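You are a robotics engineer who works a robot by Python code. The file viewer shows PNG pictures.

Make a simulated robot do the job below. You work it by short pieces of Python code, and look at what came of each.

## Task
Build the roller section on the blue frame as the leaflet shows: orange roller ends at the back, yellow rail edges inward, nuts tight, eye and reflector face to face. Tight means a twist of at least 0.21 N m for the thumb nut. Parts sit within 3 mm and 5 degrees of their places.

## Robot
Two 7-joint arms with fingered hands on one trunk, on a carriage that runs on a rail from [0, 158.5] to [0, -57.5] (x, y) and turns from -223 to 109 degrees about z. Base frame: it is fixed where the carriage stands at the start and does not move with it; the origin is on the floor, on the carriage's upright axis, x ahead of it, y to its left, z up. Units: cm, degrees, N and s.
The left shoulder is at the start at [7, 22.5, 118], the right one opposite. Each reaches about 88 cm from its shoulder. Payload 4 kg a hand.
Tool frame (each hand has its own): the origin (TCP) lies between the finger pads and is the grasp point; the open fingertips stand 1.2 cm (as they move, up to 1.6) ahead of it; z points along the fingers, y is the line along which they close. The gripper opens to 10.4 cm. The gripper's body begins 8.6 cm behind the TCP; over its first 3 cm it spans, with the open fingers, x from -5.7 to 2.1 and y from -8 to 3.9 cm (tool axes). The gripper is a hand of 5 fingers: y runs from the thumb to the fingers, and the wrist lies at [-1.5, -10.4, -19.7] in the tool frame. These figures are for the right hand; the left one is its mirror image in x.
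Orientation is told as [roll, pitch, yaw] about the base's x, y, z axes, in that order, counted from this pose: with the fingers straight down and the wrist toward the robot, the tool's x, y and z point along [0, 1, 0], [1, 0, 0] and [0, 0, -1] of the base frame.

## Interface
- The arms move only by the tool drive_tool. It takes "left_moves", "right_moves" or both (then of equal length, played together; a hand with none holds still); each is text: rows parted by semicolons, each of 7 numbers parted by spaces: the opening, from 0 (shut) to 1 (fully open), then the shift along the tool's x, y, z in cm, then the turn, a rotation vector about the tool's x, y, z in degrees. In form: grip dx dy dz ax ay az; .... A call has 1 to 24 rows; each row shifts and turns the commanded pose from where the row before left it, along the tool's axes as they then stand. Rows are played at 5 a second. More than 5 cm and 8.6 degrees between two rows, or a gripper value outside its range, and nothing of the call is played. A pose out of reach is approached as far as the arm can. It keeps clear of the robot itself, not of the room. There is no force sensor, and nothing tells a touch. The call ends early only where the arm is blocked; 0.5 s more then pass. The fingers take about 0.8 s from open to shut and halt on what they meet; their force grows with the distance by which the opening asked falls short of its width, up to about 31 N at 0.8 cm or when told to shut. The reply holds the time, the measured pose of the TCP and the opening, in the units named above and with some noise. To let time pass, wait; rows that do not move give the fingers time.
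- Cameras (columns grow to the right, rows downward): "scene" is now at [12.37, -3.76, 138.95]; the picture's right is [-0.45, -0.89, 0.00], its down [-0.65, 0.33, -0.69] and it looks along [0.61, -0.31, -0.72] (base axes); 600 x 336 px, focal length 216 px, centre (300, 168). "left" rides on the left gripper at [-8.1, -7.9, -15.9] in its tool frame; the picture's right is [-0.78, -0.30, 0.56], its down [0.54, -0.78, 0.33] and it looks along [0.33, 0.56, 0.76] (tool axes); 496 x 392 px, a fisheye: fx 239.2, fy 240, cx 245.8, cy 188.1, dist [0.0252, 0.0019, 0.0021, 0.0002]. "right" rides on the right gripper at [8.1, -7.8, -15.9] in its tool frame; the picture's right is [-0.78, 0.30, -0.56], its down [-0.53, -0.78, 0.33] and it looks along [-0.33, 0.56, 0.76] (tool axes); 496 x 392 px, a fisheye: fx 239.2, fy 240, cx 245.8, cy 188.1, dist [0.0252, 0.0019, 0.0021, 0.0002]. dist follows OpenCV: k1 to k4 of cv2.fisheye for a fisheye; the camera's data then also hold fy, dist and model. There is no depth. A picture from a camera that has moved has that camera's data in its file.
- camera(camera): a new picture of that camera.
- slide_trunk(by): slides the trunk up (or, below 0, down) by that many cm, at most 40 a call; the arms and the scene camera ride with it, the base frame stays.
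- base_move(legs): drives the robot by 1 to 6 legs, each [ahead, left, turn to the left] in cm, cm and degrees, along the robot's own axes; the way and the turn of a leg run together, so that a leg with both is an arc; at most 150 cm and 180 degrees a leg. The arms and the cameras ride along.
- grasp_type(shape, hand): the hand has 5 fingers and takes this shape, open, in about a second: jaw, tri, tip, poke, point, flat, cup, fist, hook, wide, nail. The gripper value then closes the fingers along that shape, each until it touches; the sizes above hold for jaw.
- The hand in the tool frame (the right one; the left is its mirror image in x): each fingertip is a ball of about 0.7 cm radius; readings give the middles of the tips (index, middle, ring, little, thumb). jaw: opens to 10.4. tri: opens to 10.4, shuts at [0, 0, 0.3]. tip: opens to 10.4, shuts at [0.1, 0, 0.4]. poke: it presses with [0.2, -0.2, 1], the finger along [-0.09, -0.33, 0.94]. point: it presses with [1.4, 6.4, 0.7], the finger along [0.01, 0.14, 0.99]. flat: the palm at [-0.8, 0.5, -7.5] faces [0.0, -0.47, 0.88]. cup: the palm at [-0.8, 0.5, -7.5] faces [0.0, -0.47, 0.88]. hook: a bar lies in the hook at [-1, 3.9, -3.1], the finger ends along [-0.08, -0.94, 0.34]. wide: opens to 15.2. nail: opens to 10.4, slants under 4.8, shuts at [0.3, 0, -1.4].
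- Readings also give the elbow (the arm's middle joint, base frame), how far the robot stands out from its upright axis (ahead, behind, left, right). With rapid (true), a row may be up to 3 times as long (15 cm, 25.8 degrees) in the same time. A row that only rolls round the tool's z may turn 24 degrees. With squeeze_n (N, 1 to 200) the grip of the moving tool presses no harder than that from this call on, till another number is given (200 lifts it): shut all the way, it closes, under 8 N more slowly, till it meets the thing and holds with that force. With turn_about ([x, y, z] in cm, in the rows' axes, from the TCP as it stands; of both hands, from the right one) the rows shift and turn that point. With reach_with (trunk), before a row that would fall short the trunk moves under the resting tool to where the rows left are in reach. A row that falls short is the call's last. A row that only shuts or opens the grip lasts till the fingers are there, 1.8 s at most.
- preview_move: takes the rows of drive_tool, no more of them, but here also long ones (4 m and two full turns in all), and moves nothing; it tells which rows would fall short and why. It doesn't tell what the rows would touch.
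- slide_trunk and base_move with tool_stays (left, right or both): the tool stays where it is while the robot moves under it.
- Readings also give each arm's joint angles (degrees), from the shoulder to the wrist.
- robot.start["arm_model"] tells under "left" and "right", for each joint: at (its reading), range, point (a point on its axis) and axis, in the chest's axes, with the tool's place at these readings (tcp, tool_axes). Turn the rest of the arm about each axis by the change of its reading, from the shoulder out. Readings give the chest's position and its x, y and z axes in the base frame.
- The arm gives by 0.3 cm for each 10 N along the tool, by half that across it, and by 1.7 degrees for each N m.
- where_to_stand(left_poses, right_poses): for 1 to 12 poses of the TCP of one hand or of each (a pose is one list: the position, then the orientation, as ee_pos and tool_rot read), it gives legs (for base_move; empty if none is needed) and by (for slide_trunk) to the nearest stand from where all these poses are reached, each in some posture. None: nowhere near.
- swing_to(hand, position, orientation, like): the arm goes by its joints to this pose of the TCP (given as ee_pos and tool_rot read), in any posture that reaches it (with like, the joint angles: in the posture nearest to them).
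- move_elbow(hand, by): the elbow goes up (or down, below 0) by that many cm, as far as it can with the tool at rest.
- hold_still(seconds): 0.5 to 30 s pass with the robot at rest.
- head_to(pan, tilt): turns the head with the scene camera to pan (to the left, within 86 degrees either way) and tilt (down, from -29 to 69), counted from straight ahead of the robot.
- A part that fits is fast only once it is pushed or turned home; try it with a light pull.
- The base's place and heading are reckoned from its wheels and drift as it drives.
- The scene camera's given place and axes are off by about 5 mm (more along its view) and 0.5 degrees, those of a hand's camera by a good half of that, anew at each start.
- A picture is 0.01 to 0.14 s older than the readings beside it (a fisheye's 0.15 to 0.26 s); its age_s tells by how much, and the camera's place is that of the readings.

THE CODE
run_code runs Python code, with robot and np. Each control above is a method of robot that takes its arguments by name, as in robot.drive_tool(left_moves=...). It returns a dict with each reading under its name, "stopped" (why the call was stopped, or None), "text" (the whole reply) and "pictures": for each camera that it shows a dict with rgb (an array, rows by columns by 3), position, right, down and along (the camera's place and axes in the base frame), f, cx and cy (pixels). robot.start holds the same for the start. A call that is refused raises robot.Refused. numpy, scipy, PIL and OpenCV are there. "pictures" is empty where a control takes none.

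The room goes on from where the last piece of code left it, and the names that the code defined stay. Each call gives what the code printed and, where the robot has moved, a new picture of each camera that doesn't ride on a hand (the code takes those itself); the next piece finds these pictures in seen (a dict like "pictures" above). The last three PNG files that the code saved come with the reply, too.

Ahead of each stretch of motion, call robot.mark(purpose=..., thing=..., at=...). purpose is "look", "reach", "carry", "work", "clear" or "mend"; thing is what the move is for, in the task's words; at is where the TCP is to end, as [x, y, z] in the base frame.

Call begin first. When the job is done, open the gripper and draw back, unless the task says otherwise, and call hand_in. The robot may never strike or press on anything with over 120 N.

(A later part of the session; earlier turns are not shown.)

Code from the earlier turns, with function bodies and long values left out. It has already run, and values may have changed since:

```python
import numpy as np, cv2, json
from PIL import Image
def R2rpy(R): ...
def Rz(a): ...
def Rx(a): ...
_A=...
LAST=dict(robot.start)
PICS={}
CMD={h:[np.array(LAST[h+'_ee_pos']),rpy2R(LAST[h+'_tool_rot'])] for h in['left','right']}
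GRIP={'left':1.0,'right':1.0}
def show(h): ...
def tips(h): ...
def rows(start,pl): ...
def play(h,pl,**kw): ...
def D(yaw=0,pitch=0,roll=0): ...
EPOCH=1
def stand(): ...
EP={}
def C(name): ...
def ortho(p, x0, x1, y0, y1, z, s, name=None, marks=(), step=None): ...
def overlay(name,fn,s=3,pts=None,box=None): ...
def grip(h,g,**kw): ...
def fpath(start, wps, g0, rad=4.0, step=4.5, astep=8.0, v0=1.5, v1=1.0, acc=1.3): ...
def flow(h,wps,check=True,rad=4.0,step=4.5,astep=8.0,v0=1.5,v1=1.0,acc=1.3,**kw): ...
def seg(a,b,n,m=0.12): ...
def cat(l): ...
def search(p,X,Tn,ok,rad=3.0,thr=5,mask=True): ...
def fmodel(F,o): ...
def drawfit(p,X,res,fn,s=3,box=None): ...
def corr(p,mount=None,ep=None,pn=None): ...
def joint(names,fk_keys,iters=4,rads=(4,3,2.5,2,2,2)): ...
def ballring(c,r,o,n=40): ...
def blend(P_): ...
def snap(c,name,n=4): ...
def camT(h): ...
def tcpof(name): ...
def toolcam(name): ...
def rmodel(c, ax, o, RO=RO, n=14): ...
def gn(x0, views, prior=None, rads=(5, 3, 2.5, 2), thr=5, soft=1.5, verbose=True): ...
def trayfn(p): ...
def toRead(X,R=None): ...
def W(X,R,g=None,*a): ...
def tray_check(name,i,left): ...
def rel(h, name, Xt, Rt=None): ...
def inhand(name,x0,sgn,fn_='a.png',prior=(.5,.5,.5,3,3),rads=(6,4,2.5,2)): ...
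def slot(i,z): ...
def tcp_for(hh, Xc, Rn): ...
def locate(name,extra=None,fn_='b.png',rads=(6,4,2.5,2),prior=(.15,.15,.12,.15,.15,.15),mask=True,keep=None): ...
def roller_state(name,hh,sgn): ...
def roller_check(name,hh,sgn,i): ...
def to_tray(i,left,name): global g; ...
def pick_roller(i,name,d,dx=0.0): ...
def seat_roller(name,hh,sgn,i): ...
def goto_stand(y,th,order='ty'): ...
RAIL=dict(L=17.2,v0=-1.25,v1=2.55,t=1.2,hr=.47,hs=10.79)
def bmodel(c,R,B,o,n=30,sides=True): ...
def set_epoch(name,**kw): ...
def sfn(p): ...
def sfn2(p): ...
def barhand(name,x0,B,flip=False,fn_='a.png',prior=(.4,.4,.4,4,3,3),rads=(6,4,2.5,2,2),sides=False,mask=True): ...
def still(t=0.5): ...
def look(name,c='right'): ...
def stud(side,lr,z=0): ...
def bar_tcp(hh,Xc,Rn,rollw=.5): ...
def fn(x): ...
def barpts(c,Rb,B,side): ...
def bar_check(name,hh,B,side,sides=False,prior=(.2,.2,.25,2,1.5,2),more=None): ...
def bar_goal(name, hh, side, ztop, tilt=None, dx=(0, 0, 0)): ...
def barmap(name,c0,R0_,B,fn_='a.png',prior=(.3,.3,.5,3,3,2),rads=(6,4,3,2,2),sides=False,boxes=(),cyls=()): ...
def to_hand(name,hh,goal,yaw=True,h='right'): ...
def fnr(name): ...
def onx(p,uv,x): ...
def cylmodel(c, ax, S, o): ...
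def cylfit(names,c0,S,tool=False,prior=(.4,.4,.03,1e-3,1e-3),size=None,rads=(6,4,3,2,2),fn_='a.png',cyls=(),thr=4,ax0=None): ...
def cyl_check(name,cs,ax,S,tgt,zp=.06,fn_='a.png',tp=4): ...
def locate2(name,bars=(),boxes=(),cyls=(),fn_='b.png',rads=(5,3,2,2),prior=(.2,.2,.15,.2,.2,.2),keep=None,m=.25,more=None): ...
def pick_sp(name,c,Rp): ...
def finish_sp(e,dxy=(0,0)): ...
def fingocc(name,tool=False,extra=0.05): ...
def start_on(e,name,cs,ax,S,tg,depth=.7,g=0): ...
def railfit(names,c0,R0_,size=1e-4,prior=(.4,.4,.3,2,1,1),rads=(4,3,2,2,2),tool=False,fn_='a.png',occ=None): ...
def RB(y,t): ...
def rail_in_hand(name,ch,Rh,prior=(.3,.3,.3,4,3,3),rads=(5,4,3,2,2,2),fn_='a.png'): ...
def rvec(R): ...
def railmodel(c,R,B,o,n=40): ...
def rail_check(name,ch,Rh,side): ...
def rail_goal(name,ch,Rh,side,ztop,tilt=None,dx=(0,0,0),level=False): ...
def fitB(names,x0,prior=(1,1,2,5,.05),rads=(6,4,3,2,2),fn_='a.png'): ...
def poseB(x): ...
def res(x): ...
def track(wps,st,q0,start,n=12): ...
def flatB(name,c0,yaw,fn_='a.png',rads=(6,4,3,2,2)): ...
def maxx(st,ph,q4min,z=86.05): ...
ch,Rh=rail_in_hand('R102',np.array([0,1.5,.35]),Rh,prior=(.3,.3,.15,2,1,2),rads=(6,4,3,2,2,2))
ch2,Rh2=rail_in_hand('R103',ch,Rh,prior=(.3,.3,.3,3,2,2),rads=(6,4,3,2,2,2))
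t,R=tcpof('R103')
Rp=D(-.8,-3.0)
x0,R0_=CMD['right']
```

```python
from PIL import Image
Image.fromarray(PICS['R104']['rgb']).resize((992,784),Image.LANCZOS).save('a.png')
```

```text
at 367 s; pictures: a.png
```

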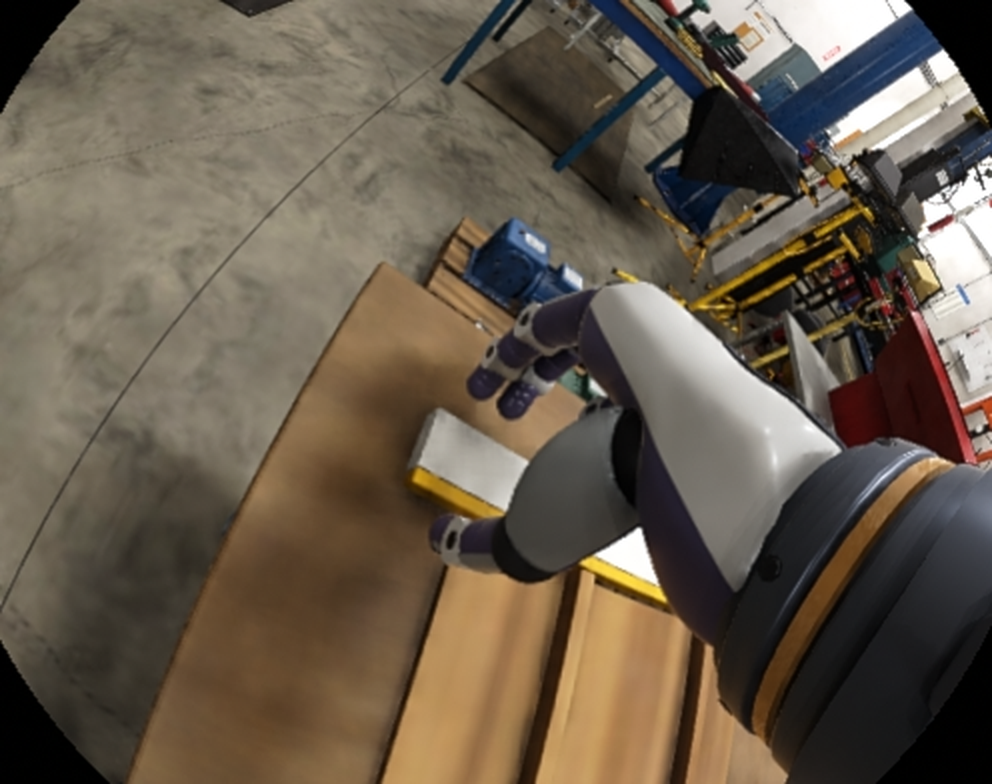

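```python
print(tips('right'))
t,R=tcpof('R104'); print(t.round(2), R2rpy(R).round(2))
print(RAIL)
c,Rr=flatB('R104',[100.55,-13.5,86.3],0,fn_='b.png')
```

```text
[[104.136054     2.71190453  88.12522136]
 [104.05056729   0.8631149   88.00205918]
 [ 99.74379241  -0.67195531  93.78219323]
 [ 99.55228828  -1.77878168  94.35347386]
 [ 97.48005261   1.92794837  87.78396157]]
[100.82   2.11  88.24] [ 0.09 -3.15 -0.95]
{'L': 17.42, 'v0': -1.2, 'v1': 2.52, 't': 1.2, 'hr': 0.45, 'hs': 10.79, 'vy': 1.85}
fit [-0.12 -0.01 -0.01 -0.96 -0.11  1.04 -0.    0.   -0.    0.    0.    0.  ] sd [0.05 0.06 0.1  1.77 0.47 0.27 0.   0.   0.   0.   0.   0.  ] [(21, 0.19)]
rail [100.43 -13.51  86.29] yaw -1.0 tilt -1.0 in tool [-15.62  -0.23   1.91]
at 367 s; pictures: b.png
```

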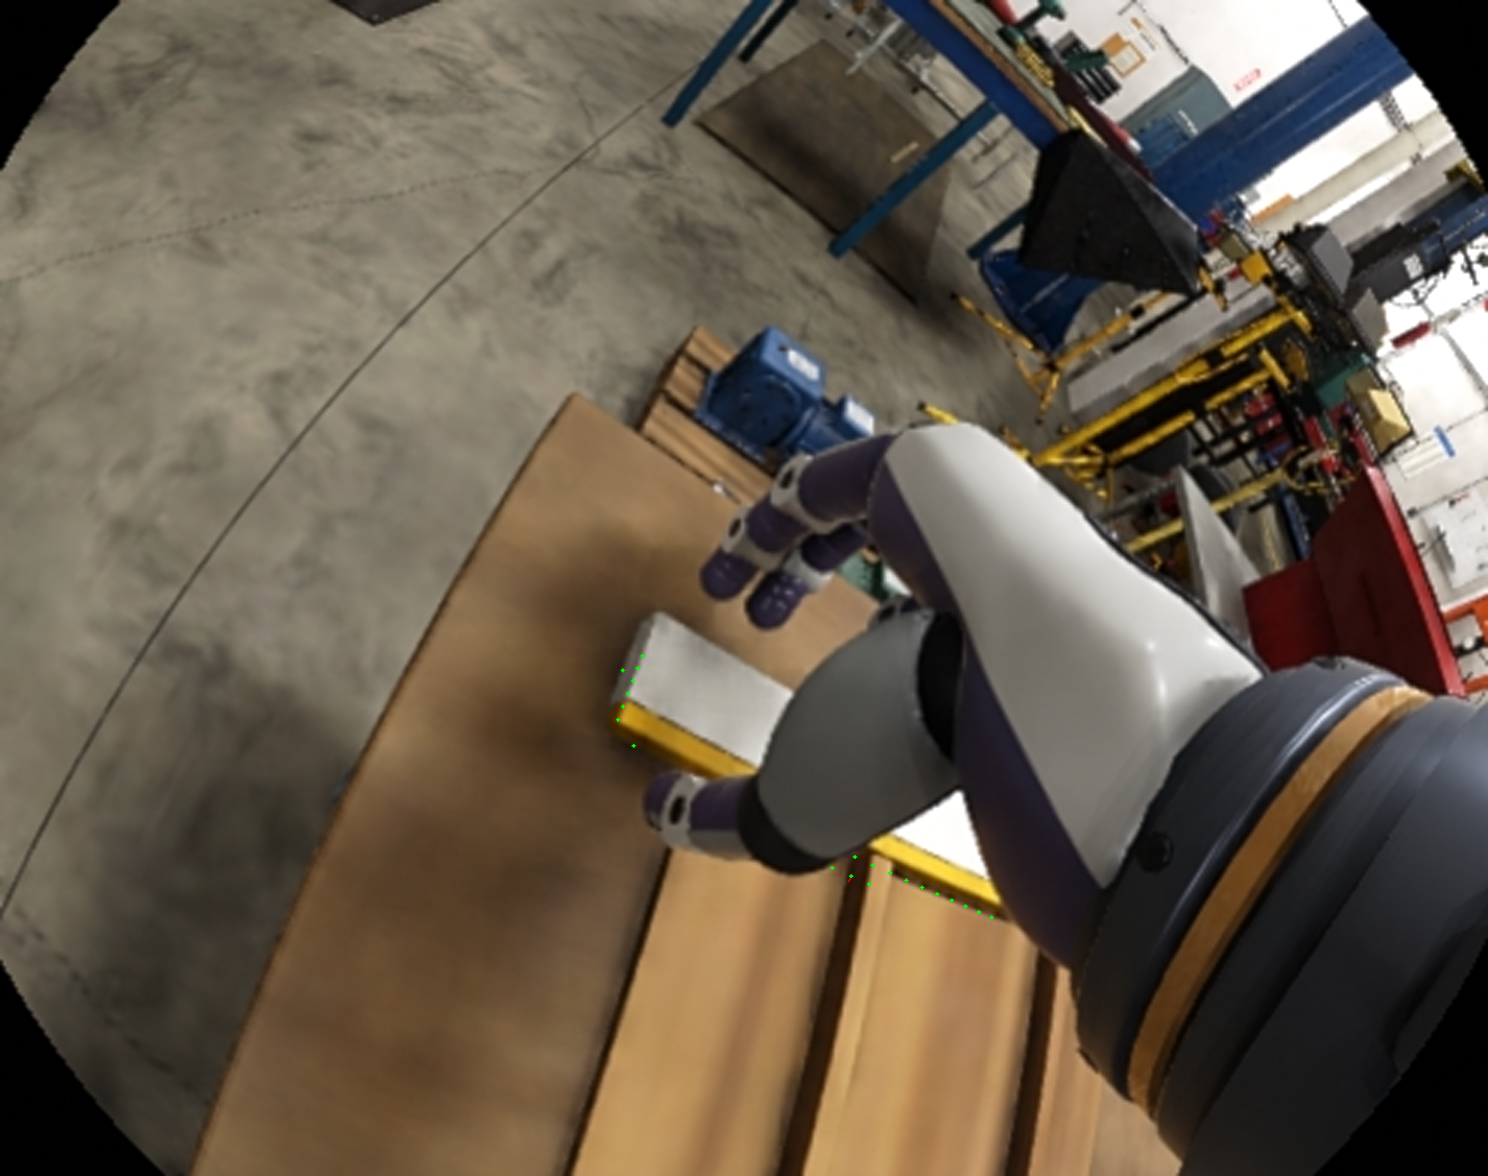

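```python
robot.mark(purpose='mend',thing='back guide rail',at=[100.95,1.85,86.15])
flow('right',[(np.array([100.95,1.8,86.15]),D(-0.8,-3),0.55)],v0=0.8,v1=0.5,acc=0.5)
show('right'); print(tips('right').round(2))
```

```text
right t 367.8 pos [100.9    2.12  86.45] rot [0.1, -3.0, -0.9] gap 5.6 | meas-cmd [-0.05  0.32  0.3 ] [ 0.1  -0.   -0.09] 
   q [76.3, 75.0, -64.0, 16.2, 67.9, -51.0, 14.3] elbow [57.44, -3.04, 105.87] chest [-0.02, -0.42, 107.38]
[[104.5    2.97  86.22]
 [104.44   1.1   86.24]
 [ 99.87  -0.44  92.  ]
 [ 99.68  -1.55  92.57]
 [ 97.39   2.17  85.99]]
at 368 s; pictures: scene
```

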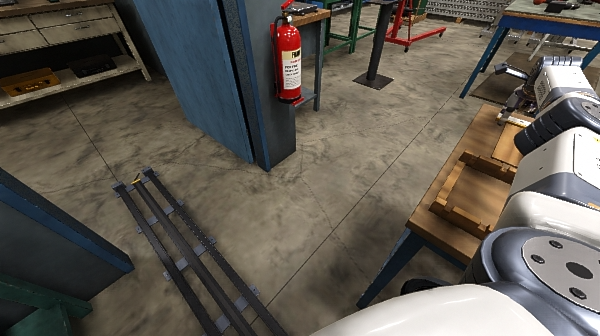

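```python
look('R105'); show('right'); print(tips('right').round(2))
def railpts(c,R):
    o={}
    for nm,z in (('t',0),('b',RAIL['t'])):
        o[nm]=np.vstack([np.linspace(c+R@[a[0],a[1],z],c+R@[b[0],b[1],z],20) for a,b in (((-17.42,-1.2),(17.42,-1.2)),((17.42,-1.2),(17.42,2.52)),((17.42,2.52),(-17.42,2.52)),((-17.42,2.52),(-17.42,-1.2)))])
    return o
print(Rr.round(2))
t,R=tcpof('R105'); tp=t+np.array(LAST['right_fingertips'])@R.T
P=railpts(np.array([100.43,-13.51,86.3]),D(179)); P.update({'i':tp[0],'m':tp[1],'th':tp[4]})
overlay('R105','a.png',6,P,(170,130,350,310))
```

```text
right t 368.3 pos [100.91   2.1   86.43] rot [0.1, -2.8, -0.9] gap 5.64 | meas-cmd [-0.04  0.3   0.28] [ 0.1   0.2  -0.09] 
   q [76.5, 75.0, -64.0, 16.1, 67.8, -51.2, 14.2] elbow [57.44, -3.04, 105.87] chest [0.02, -0.43, 107.37]
[[104.51   2.95  86.19]
 [104.45   1.08  86.21]
 [ 99.9   -0.46  91.98]
 [ 99.71  -1.57  92.56]
 [ 97.27   2.14  85.95]]
[[-0.02 -1.   -0.02]
 [-1.    0.02  0.  ]
 [-0.    0.02 -1.  ]]
at 368 s; pictures: scene, a.png
```

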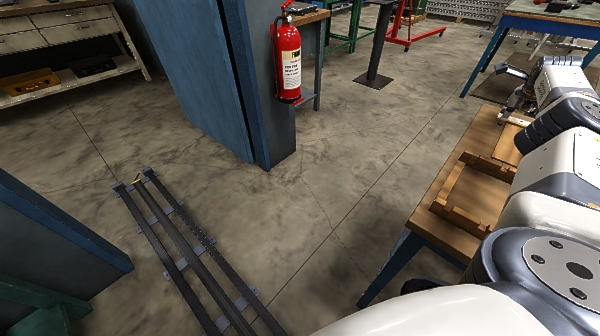

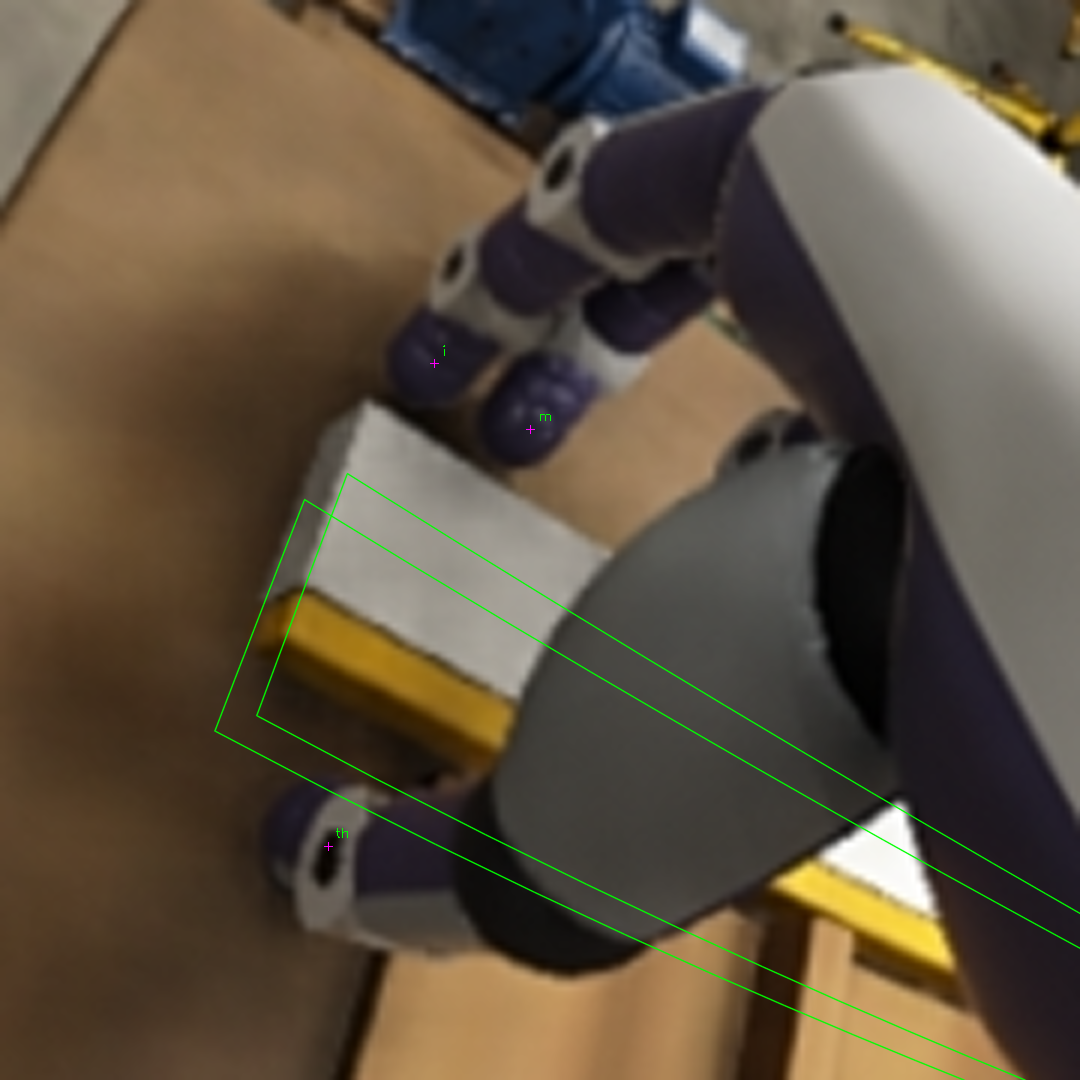

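```python
c,Rr=flatB('R105',[101.87,-13.5,86.3],0,fn_='b.png')
P=railpts(c,Rr); P.update({'i':tp[0],'m':tp[1],'th':tp[4]})
overlay('R105','a.png',6,P,(170,130,350,310))
for a in ((-17.42,-1.2),(-17.42,2.52),(17.42,-1.2),(17.42,2.52)): print((c+Rr@[*a,0]).round(2))
print(tp.round(2), t.round(2))
```

```text
fit [ 0.06  0.04  0.02 -0.09 -0.09 -0.33  0.    0.    0.   -0.    0.    0.  ] sd [0.12 0.07 0.1  1.83 0.49 0.86 0.   0.   0.   0.   0.   0.  ] [(11, 0.41)]
rail [101.93 -13.46  86.32] yaw 0.3 tilt -0.1 in tool [-15.71   1.33   0.13]
[103.03   3.96  86.34]
[99.31  3.94 86.35]
[103.23 -30.88  86.29]
[ 99.51 -30.9   86.29]
[[104.43   3.12  86.19]
 [104.37   1.25  86.21]
 [ 99.82  -0.31  91.98]
 [ 99.64  -1.42  92.55]
 [ 97.19   2.3   85.95]] [100.83   2.26  86.43]
at 368 s; pictures: b.png, a.png
```

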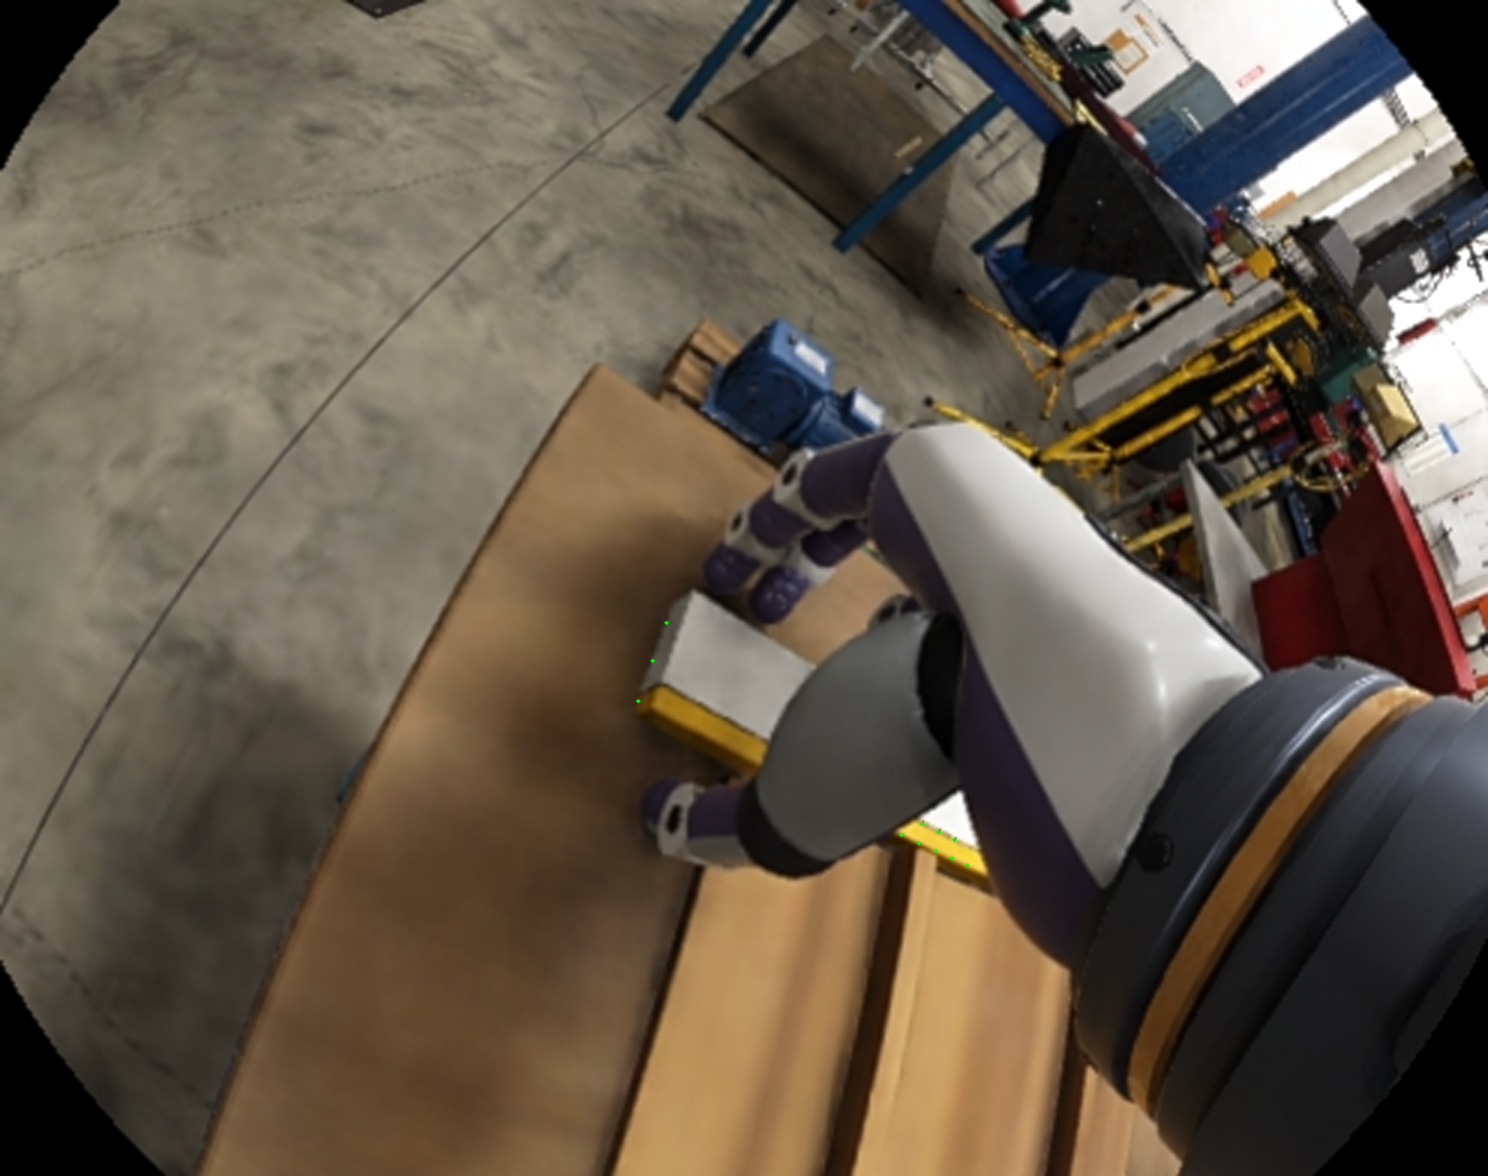

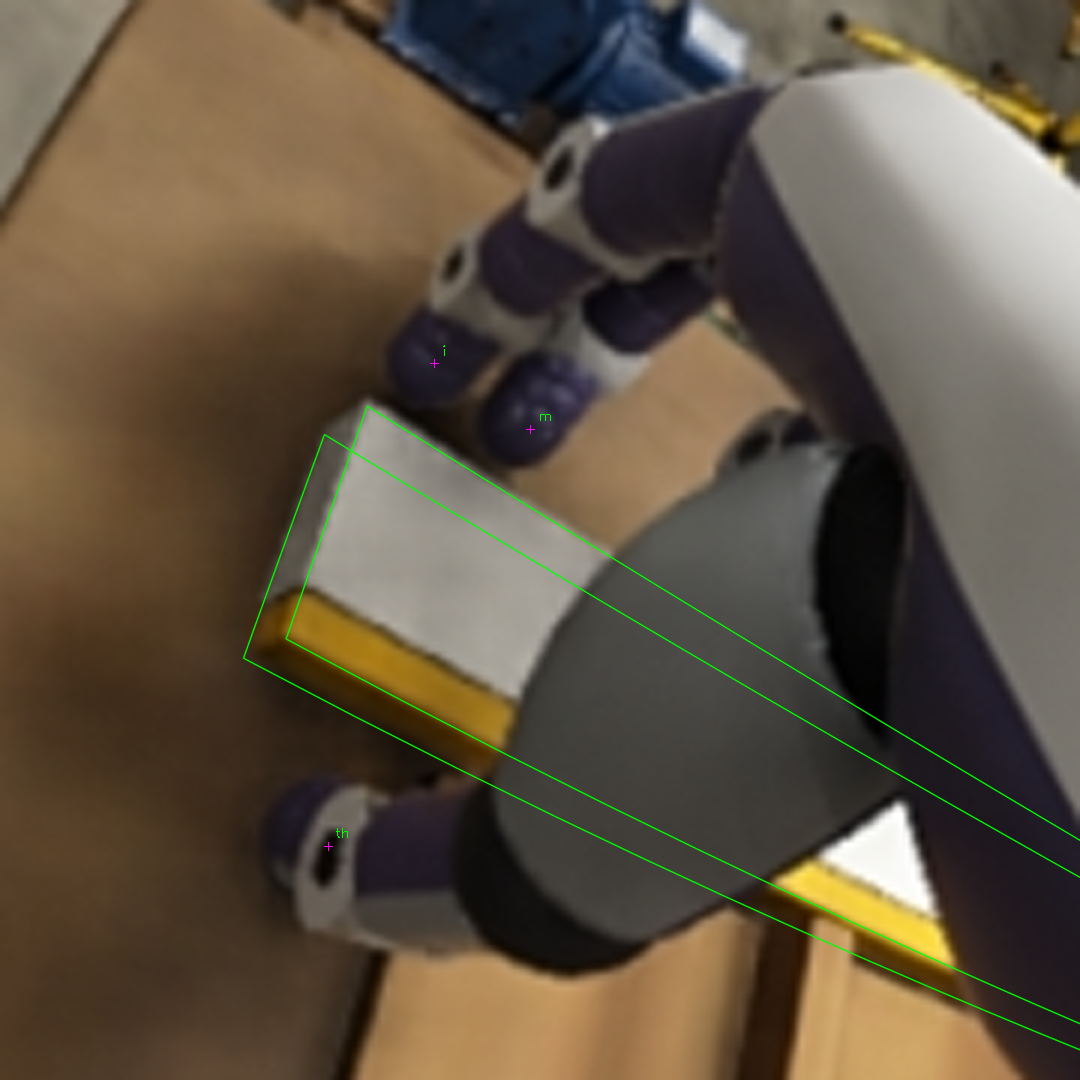

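```python
p0=CMD['right'][0].copy()
play('right',[(p0+[0,-0.1,-0.18],CMD['right'][1],0.55),(p0+[0,-0.15,-0.33],CMD['right'][1],0.50)])
show('right'); print(tips('right').round(2))
```

```text
right t 369.1 pos [100.62   1.96  86.22] rot [0.2, -2.6, -1.0] gap 4.93 | meas-cmd [-0.33  0.31  0.4 ] [ 0.21  0.4  -0.19] 
   q [76.2, 74.9, -63.7, 15.7, 68.2, -51.1, 13.7] elbow [57.44, -3.04, 105.87] chest [-0.11, -0.5, 107.45]
[[103.86   2.72  85.94]
 [103.85   0.96  85.96]
 [ 99.63  -0.46  91.75]
 [ 99.48  -1.62  92.53]
 [ 97.5    2.02  85.82]]
at 369 s; pictures: scene
```

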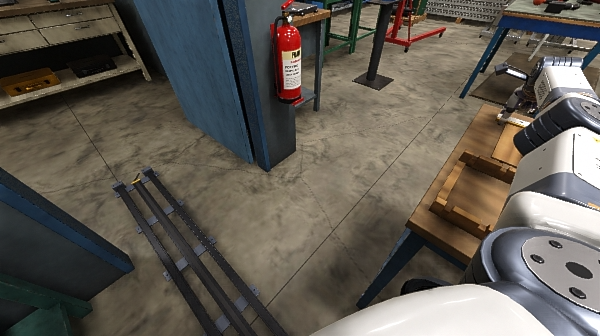

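```python
grip('right',0.27,squeeze_n=14)
look('R106'); show('right'); print(tips('right').round(2)); print(np.array(LAST['right_fingertips']).round(2))
c,Rr=flatB('R106',[101.87,-13.5,86.3],0,fn_=None)
t,R=tcpof('R106'); tp=t+np.array(LAST['right_fingertips'])@R.T
P=railpts(c,Rr); P.update({'i':tp[0],'m':tp[1],'th':tp[4]})
overlay('R106','a.png',6,P,(170,130,350,310))
```

```text
right t 371.4 pos [100.88   1.96  86.22] rot [0.3, -3.1, -0.8] gap 3.35 | meas-cmd [-0.07  0.31  0.4 ] [ 0.3  -0.1   0.02] 
   q [76.1, 74.9, -63.7, 15.7, 68.2, -50.7, 13.8] elbow [57.29, -3.01, 105.64] chest [-0.06, -0.51, 107.44]
[[103.22   2.85  85.93]
 [103.32   1.1   86.  ]
 [ 99.93  -0.58  92.66]
 [ 99.84  -1.68  93.14]
 [ 98.52   1.99  85.93]]
[[ 0.92  2.31  0.42]
 [-0.83  2.44  0.35]
 [-2.52 -0.57 -6.49]
 [-3.62 -0.61 -6.98]
 [ 0.   -2.37  0.16]]
fit [-0.06  0.1   0.02  0.7  -0.03 -0.61  0.    0.    0.   -0.    0.    0.  ] sd [0.12 0.07 0.1  1.81 0.49 0.84 0.   0.   0.   0.   0.   0.  ] [(11, 0.24)]
rail [101.81 -13.4   86.32] yaw 0.6 tilt 0.7 in tool [-15.59   1.21  -0.13]
at 371 s; pictures: scene, a.png
```

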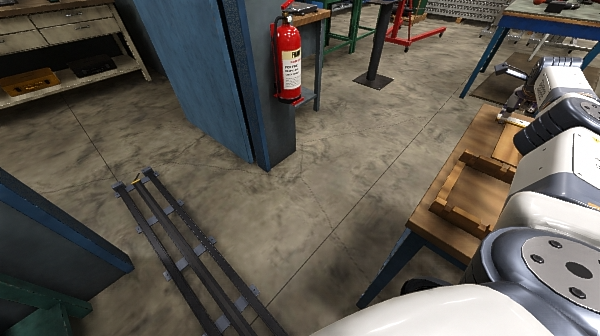

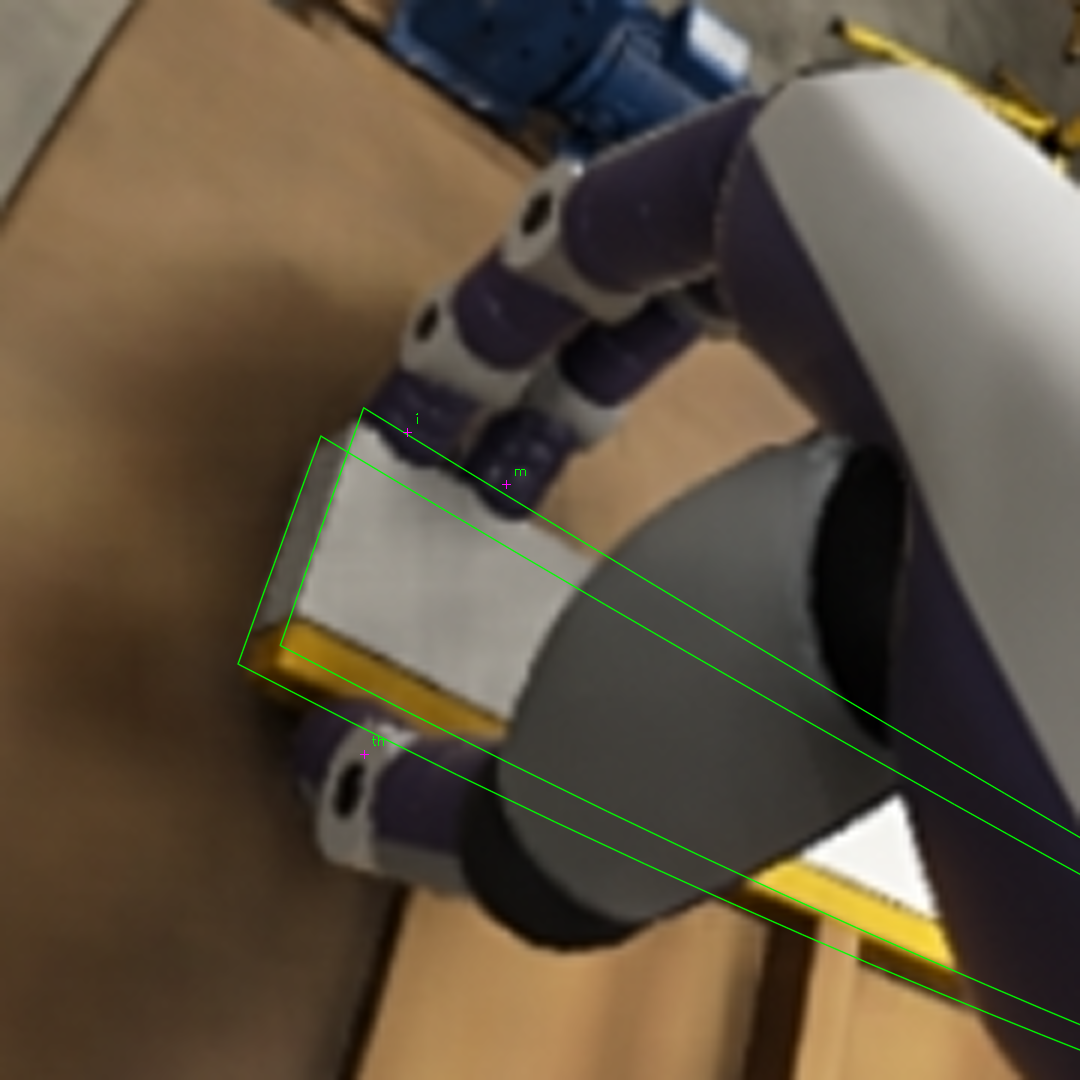

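```python
PIV=np.array([101.35,-31.05,85.1]); G0=[np.array([100.9,1.85,86.15]),CMD['right'][1].copy()]
def arc(a,b=0):
    Q=Rz(b)@Rx(a); return PIV+Q@(G0[0]-PIV),Q@G0[1]
pl=[(*arc(a),0.27) for a in (0.3,0.9,1.8,3,4.5,6,7.5,8.8,9.8,10.5,10.8)]
print([p[0].round(1) for p in pl])
print(robot.preview_move(right_moves='; '.join(rows(CMD['right'],pl+[(*arc(10.8,b),0.27) for b in (2,5,8,11,14)]+[(*arc(a,14),0.27) for a in (9,8)])))['text'])
```

```text
[array([100.9,   1.8,  86.3]), array([100.9,   1.8,  86.7]), array([100.9,   1.8,  87.2]), array([100.9,   1.7,  87.9]), array([100.9,   1.7,  88.7]), array([100.9,   1.6,  89.6]), array([100.9,   1.4,  90.4]), array([100.9,   1.3,  91.2]), array([100.9,   1.2,  91.7]), array([100.9,   1.1,  92.1]), array([100.9,   1.1,  92.3])]
every row is in reach
right fingertips at the last pose, as now bent (base frame): [[95.1, 2.0, 90.5], [95.6, 0.4, 90.3], [92.9, -2.9, 96.7], [93.1, -4.1, 97.1], [90.7, 0.1, 90.4]]
at 371 s; pictures: scene
```

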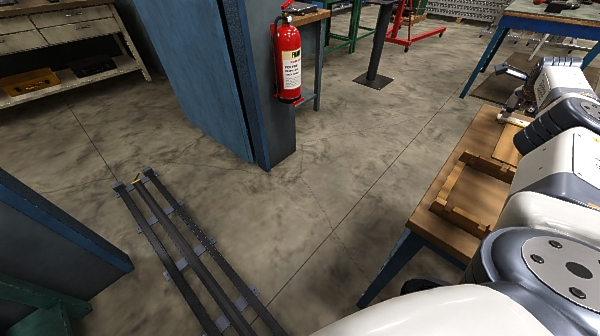

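```python
robot.mark(purpose='mend',thing='back guide rail',at=[100.9,1.1,92.3])
play('right',pl)
look('R107'); show('right'); print(np.array(LAST['right_fingertips']).round(2))
t,R=tcpof('R107'); tp=t+np.array(LAST['right_fingertips'])@R.T
Q=Rx(10.8); c0=PIV+Q@(np.array([101.75,-13.45,86.3])-PIV); R0=Q@D(181)
c,Rr,x=railfit(['R107'],c0,R0,prior=(.5,.4,.4,3,2,2),rads=(6,4,3,2,2),fn_=None)
P=railpts(c,Rr); P.update({'i':tp[0],'m':tp[1],'th':tp[4]})
overlay('R107','a.png',3,P)
for a in ((-17.42,-1.2),(-17.42,2.52),(17.42,-1.2),(17.42,2.52)): print((c+Rr@[*a,1.2]).round(2))
```

```text
right t 374.5 pos [100.9    1.32  92.37] rot [10.6, -2.8, -1.1] gap 3.3 | meas-cmd [0.   0.25 0.07] [-0.21  0.    0.24] 
   q [87.7, 77.8, -58.3, 14.7, 66.9, -56.0, 7.9] elbow [57.37, -4.7, 108.01] chest [0.12, -0.54, 107.42]
[[ 0.9   2.15  0.46]
 [-0.91  2.33  0.38]
 [-2.48 -0.45 -6.46]
 [-3.67 -0.51 -7.07]
 [ 0.07 -2.4   0.36]]
fit [-0.24  0.12  0.28  1.19  0.43 -0.16  0.    0.    0.   -0.   -0.    0.  ] sd [0.18 0.12 0.35 2.43 1.25 0.75 0.   0.   0.   0.   0.   0.  ] [(14, 0.45)]
[102.38   3.5   91.84]
[98.66  3.44 91.75]
[103.08 -30.76  85.57]
[ 99.37 -30.82  85.48]
at 375 s; pictures: scene, a.png
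```

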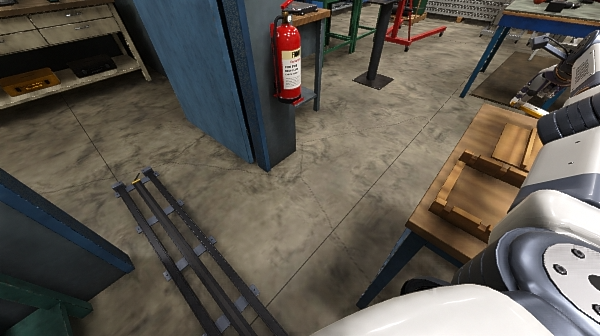

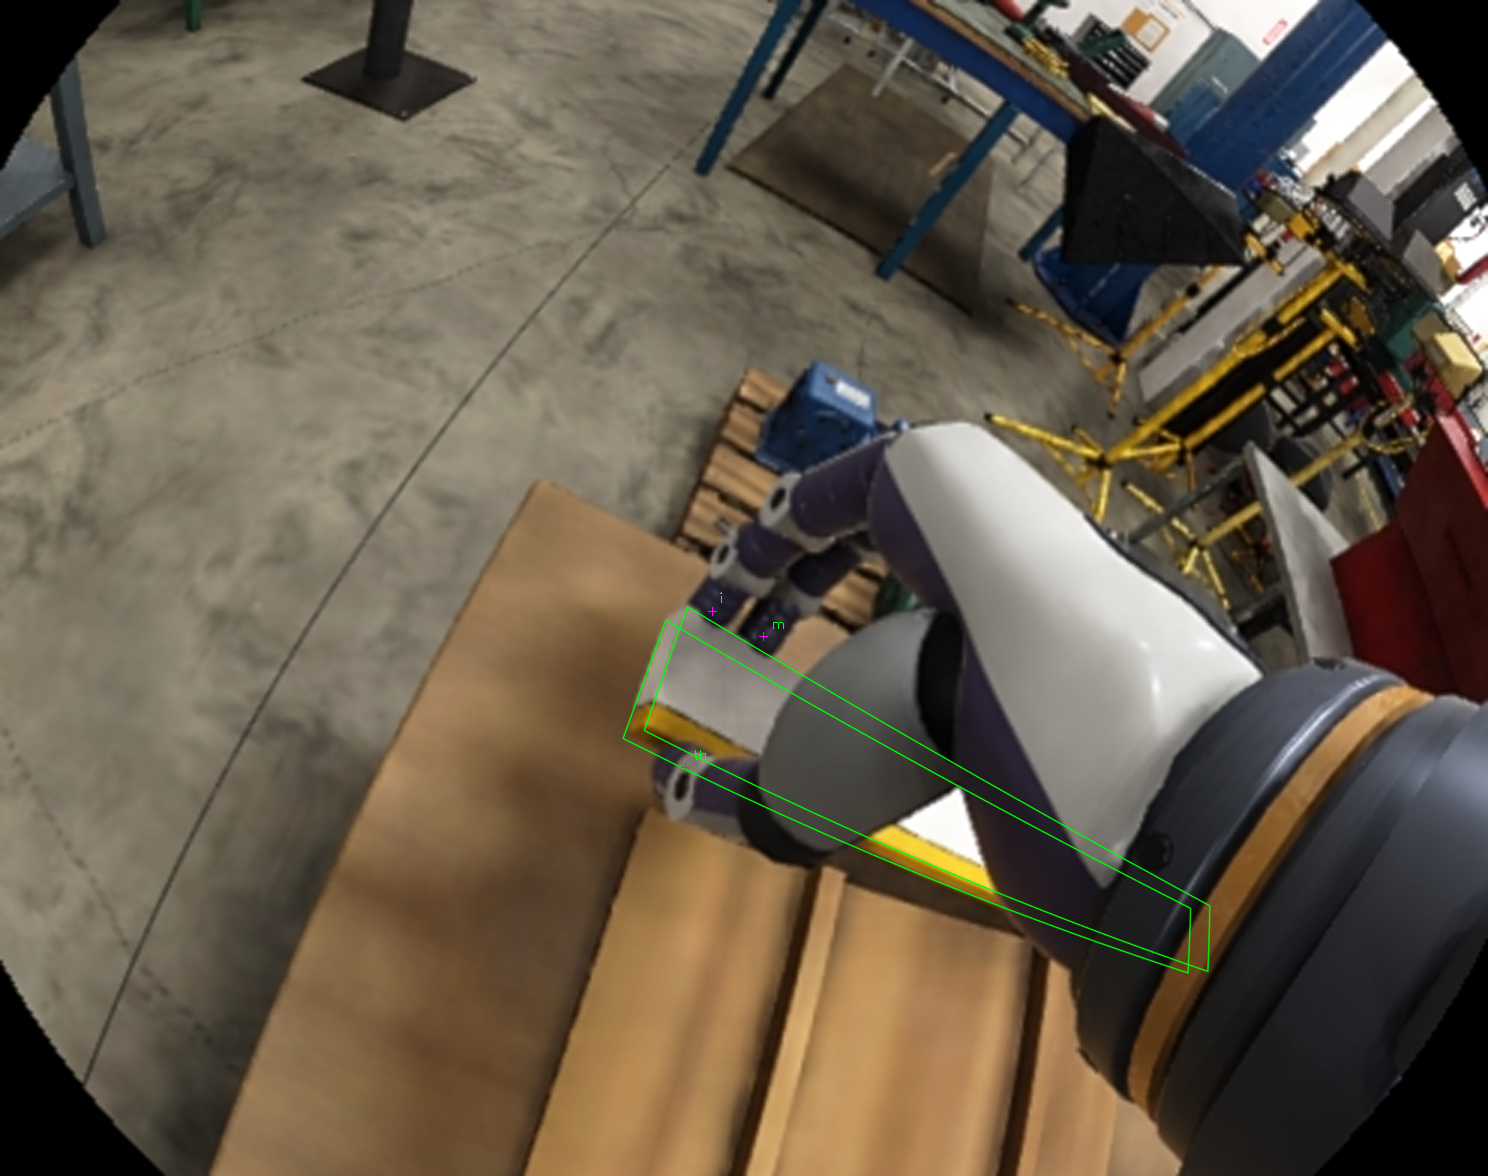

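```python
b_=15.5; a0=7.3
CP=PIV+Rz(b_)@Rx(a0)@np.array([0,13.4,0]); pA,RA=arc(a0,b_)
def arc2(a):
    Q=Rz(b_)@Rx(a-a0)@Rz(-b_); return CP+Q@(pA-CP),Q@RA
pl=[(*arc(10.8,b),0.27) for b in (0.8,2.5,5,8,11,13.5)]+[(*arc(10.3,15),0.27),(*arc(9.2,b_),0.27),(*arc(8,b_),0.27)]+[(*arc2(a),0.27) for a in (6.8,5.2,3.6,2.2,1.1,0.3,-0.2)]
print([p[0].round(1) for p in pl][-8:],CP.round(1))
tx=robot.preview_move(right_moves='; '.join(rows(CMD['right'],pl)))['text']; print(tx)
assert 'every row is in reach' in tx
robot.mark(purpose='mend',thing='back guide rail',at=[float(v) for v in pl[-1][0].round(1)])
play('right',pl)
look('R108'); show('right'); print(np.array(LAST['right_fingertips']).round(2))
t,R=tcpof('R108'); tp=t+np.array(LAST['right_fingertips'])@R.T
Q=Rz(b_); c0=PIV+Q@(np.array([101.6,-13.45,88.0])-PIV); R0=Q@D(181)
c,Rr,x=railfit(['R108'],c0,R0,prior=(.5,.4,.4,3,2,2),rads=(6,4,3,2,2),fn_=None)
P=railpts(c,Rr); P.update({'i':tp[0],'m':tp[1],'th':tp[4]})
overlay('R108','a.png',3,P)
for a in ((-17.42,-1.2),(-17.42,2.52),(17.42,-1.2),(17.42,2.52)): print((c+Rr@[*a,1.2]).round(2))
```

```text
[array([92.2,  0.1, 90.7]), array([92.2,  0.2, 90.2]), array([92.2,  0.3, 89.6]), array([92.2,  0.3, 89.1]), array([92.2,  0.4, 88.6]), array([92.2,  0.4, 88.2]), array([92.2,  0.4, 88. ]), array([92.2,  0.4, 87.8])] [ 97.8 -18.2  86.8]
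every row is in reach
right fingertips at the last pose, as now bent (base frame): [[94.0, 2.1, 87.4], [94.6, 0.4, 87.5], [92.0, -1.9, 94.2], [92.2, -3.1, 94.8], [89.7, 0.1, 87.3]]
right t 378.6 pos [91.87  0.77 87.74] rot [-0.2, -2.9, 14.7] gap 3.27 | meas-cmd [-0.28  0.34 -0.04] [-0.03  0.1  -0.01] 
   q [61.0, 104.3, -74.1, 65.4, 86.1, -44.1, 23.9] elbow [53.22, -18.11, 111.06] chest [0.07, -0.53, 107.42]
[[ 0.9   2.15  0.46]
 [-0.91  2.33  0.38]
 [-2.48 -0.45 -6.46]
 [-3.67 -0.51 -7.07]
 [-0.08 -2.49  0.38]]
fit [ 0.2   0.3   0.28  1.26  0.34 -1.03  0.   -0.    0.   -0.    0.    0.  ] sd [0.23 0.17 0.35 2.46 1.7  1.   0.   0.   0.   0.   0.   0.  ] [(10, 0.32)]
[93.02  3.25 87.  ]
[89.47  2.13 86.92]
[103.51 -29.97  87.21]
[ 99.96 -31.09  87.13]
at 379 s; pictures: scene, a.png
```

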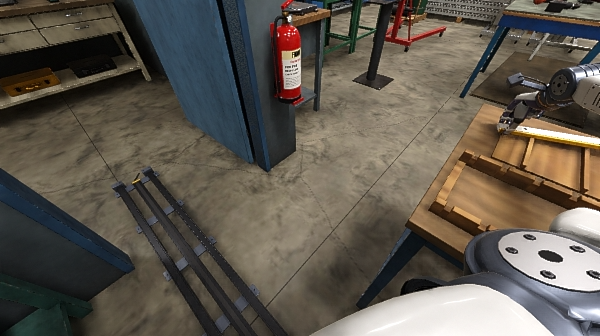

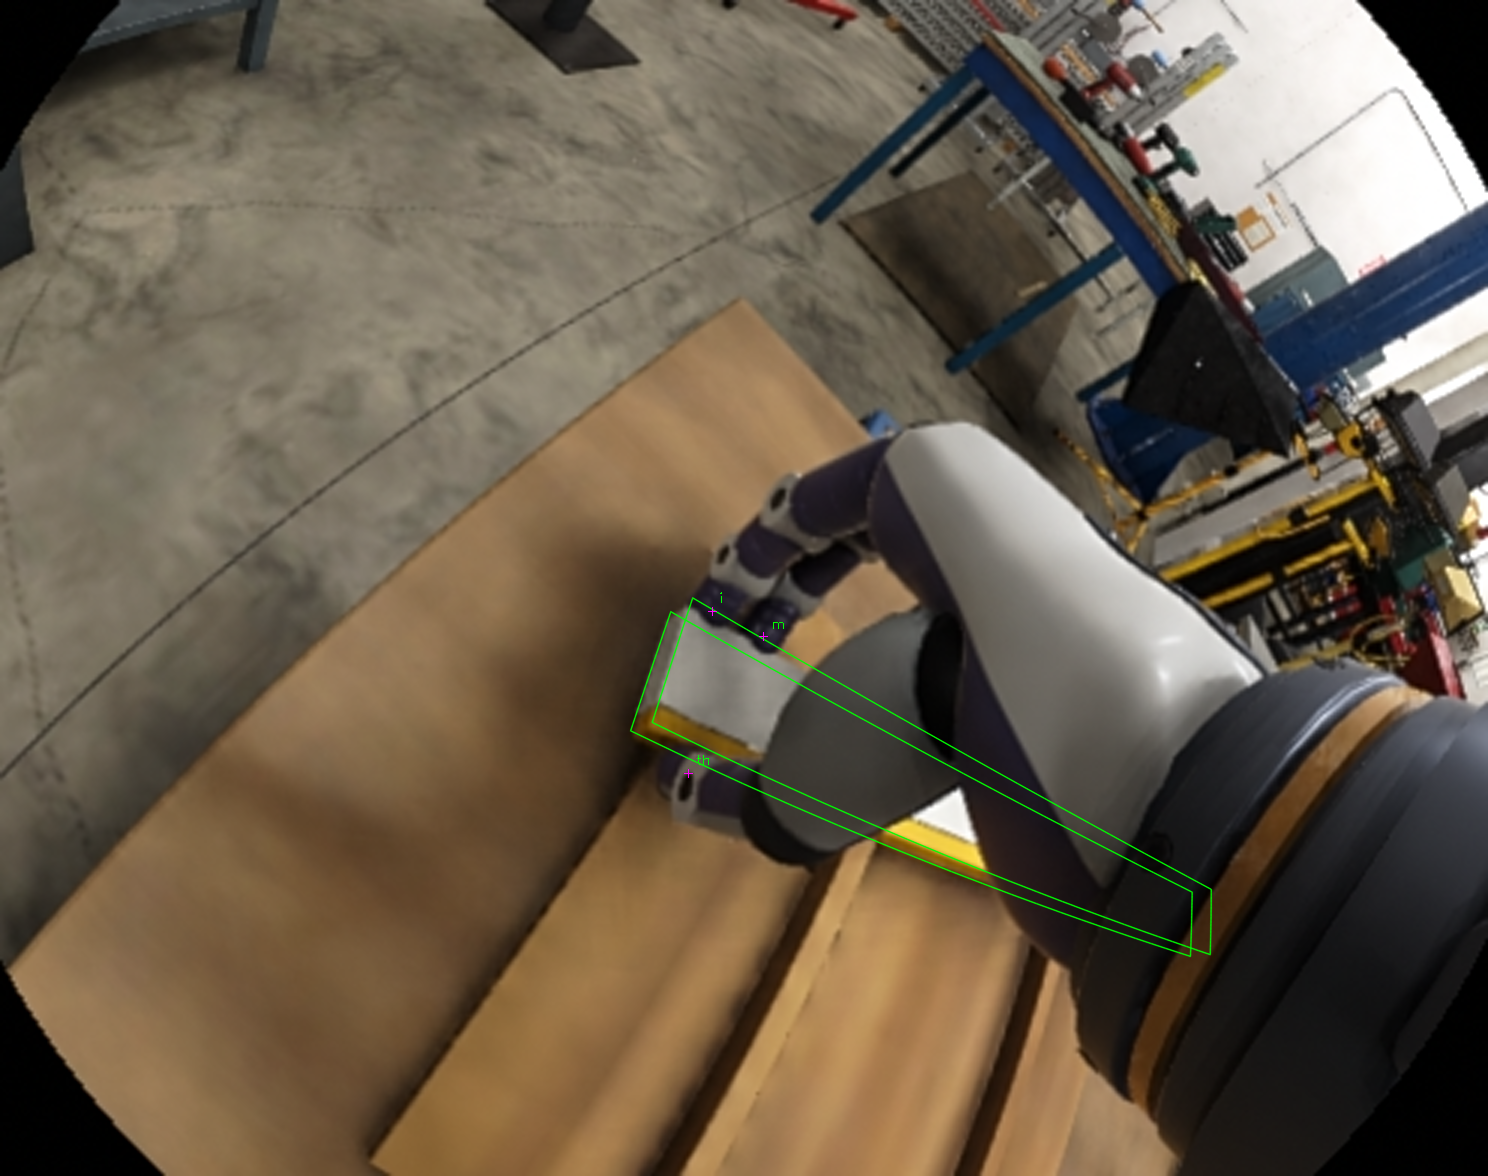

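```python
print(_A['right']['rng'])
snap('scene','S108')
im=PICS['S108']['rgb'][80:200,460:600]; Image.fromarray(im).resize((140*7,120*7),Image.LANCZOS).save('b.png')
# refit with good occlusion-free prior
mid=c+Rr@[0,0.66,0]; print(mid.round(2), R2rpy(Rr))
yw=16
wps=[(CMD['right'][0]+[0,0,2.4],D(15,-2),0.5,1.5),(np.array([mid[0],mid[1],90.2]),D(yw,-1),0.5)]
pl=fpath(CMD['right'],wps,0.5)
print(robot.preview_move(right_moves='; '.join(rows(CMD['right'],pl+[(np.array([mid[0],mid[1],87.7]),D(yw,0),0.5)])))['text'])
print(track(wps,None,LAST['right_joints'] if 'right_joints' in LAST else [61.0, 104.3, -74.1, 65.4, 86.1, -44.1, 23.9],CMD['right']))
print([k for k in LAST])
```

```text
[[ -66.  170.]
 [ -23.  147.]
 [-147.  147.]
 [   2.  144.]
 [-164.  164.]
 [-115.  115.]
 [-172.  172.]]
[ 96.46 -13.92  88.27] [   0.35310227    1.2521128  -162.4691696 ]
every row is in reach
right fingertips at the last pose, as now bent (base frame): [[98.3, -12.2, 87.2], [98.9, -13.9, 87.2], [96.8, -16.2, 94.1], [97.0, -17.3, 94.7], [94.1, -14.5, 87.4]]
[(2, 5, 65.06), (-1, 5, 56.6), (-1, 5, 54.94), (-1, 5, 55.68)]
['stopped', 'text', 'time', 'left_ee_pos', 'left_tool_rot', 'left_finger_gap', 'left_shape', 'left_fingertips', 'left_joint angles', 'left_elbow', 'right_ee_pos', 'right_tool_rot', 'right_finger_gap', 'right_shape', 'right_fingertips', 'right_joint angles', 'right_elbow', 'trunk travel left (down, up)', 'robot x, y, heading', 'stands out', 'chest position', 'chest axes', 'head pan, tilt', 'pictures', 'arm_model', "right joints allow a turn about the tool's z of", "left joints allow a turn about the tool's z of"]
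at 379 s; pictures: scene, b.png
```

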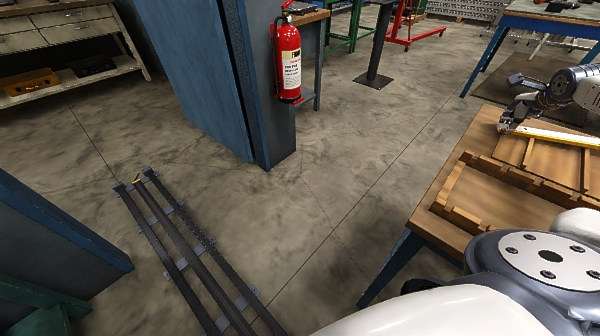

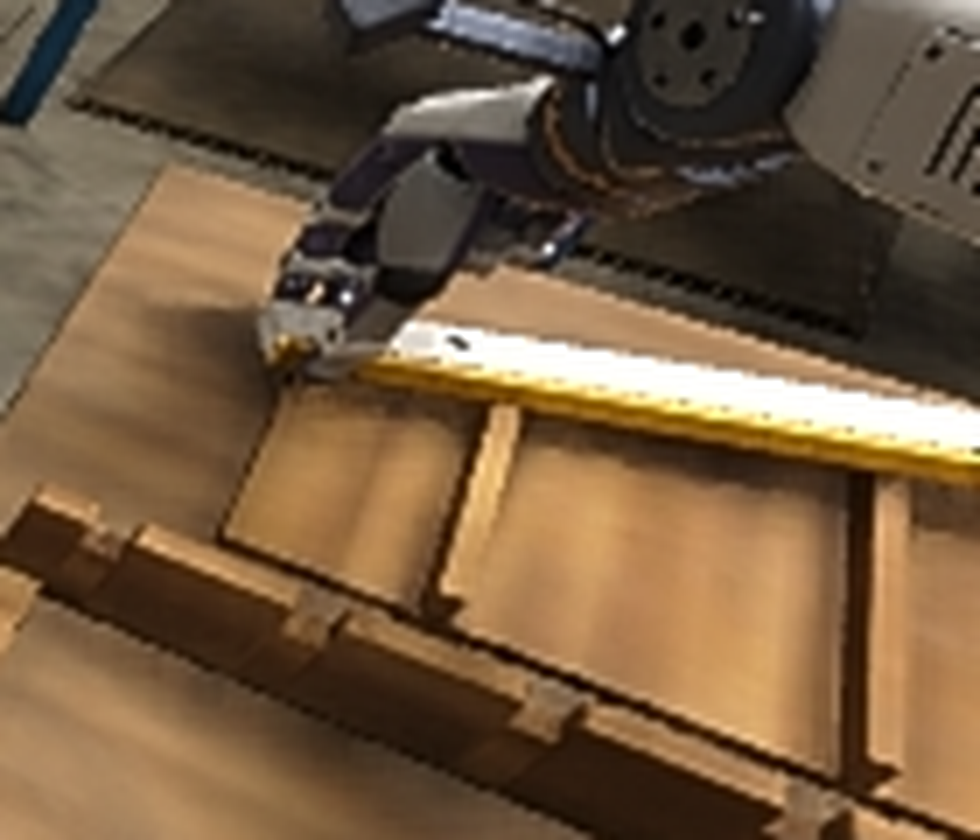

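```python
robot.mark(purpose='reach',thing='back guide rail',at=[96.4,-14.0,87.7])
p0,R0=CMD['right'][0].copy(),CMD['right'][1].copy()
play('right',[(p0+[0,0,0.0],R0,0.40),(p0+[0,0,0.1],R0,0.48)])
flow('right',[(p0+[0,0,2.8],D(15,-2),0.49,1.5),(np.array([96.45,-14.1,90.0]),D(16.3,-0.5),0.5)],v0=1.0)
look('R109'); show('right')
t,R=tcpof('R109'); tp=t+np.array(LAST['right_fingertips'])@R.T
c,Rr,x=railfit(['R109'],np.array([97.1,-13.8,88.0]),D(196.5),prior=(.5,.4,.3,2,1,2),rads=(6,4,3,2,2),fn_='b.png')
P=railpts(c,Rr); P.update({'i':tp[0],'m':tp[1],'th':tp[4]})
overlay('R109','a.png',3,P); print(c.round(2),R2rpy(Rr).round(1),(R.T@(c+Rr@[0,.66,0]-t)).round(2))
```

```text
right t 382.7 pos [ 96.55 -13.58  89.91] rot [0.2, -0.6, 16.2] gap 5.09 | meas-cmd [ 0.1   0.52 -0.09] [ 0.22 -0.04 -0.1 ] 
   q [71.4, 97.2, -73.0, 25.6, 105.2, -55.9, -21.4] elbow [54.71, -15.24, 108.68] chest [0.09, -0.57, 107.35]
fit [ 0.32 -0.02 -0.12  2.75 -0.27 -1.08 -0.   -0.    0.   -0.    0.   -0.  ] sd [0.01 0.02 0.02 0.62 0.15 0.07 0.   0.   0.   0.   0.   0.  ] [(99, 0.37)]
[ 97.42 -13.82  87.88] [  -0.2    2.8 -162.4] [-0.64  0.01  2.1 ]
at 383 s; pictures: scene, b.png, a.png
```

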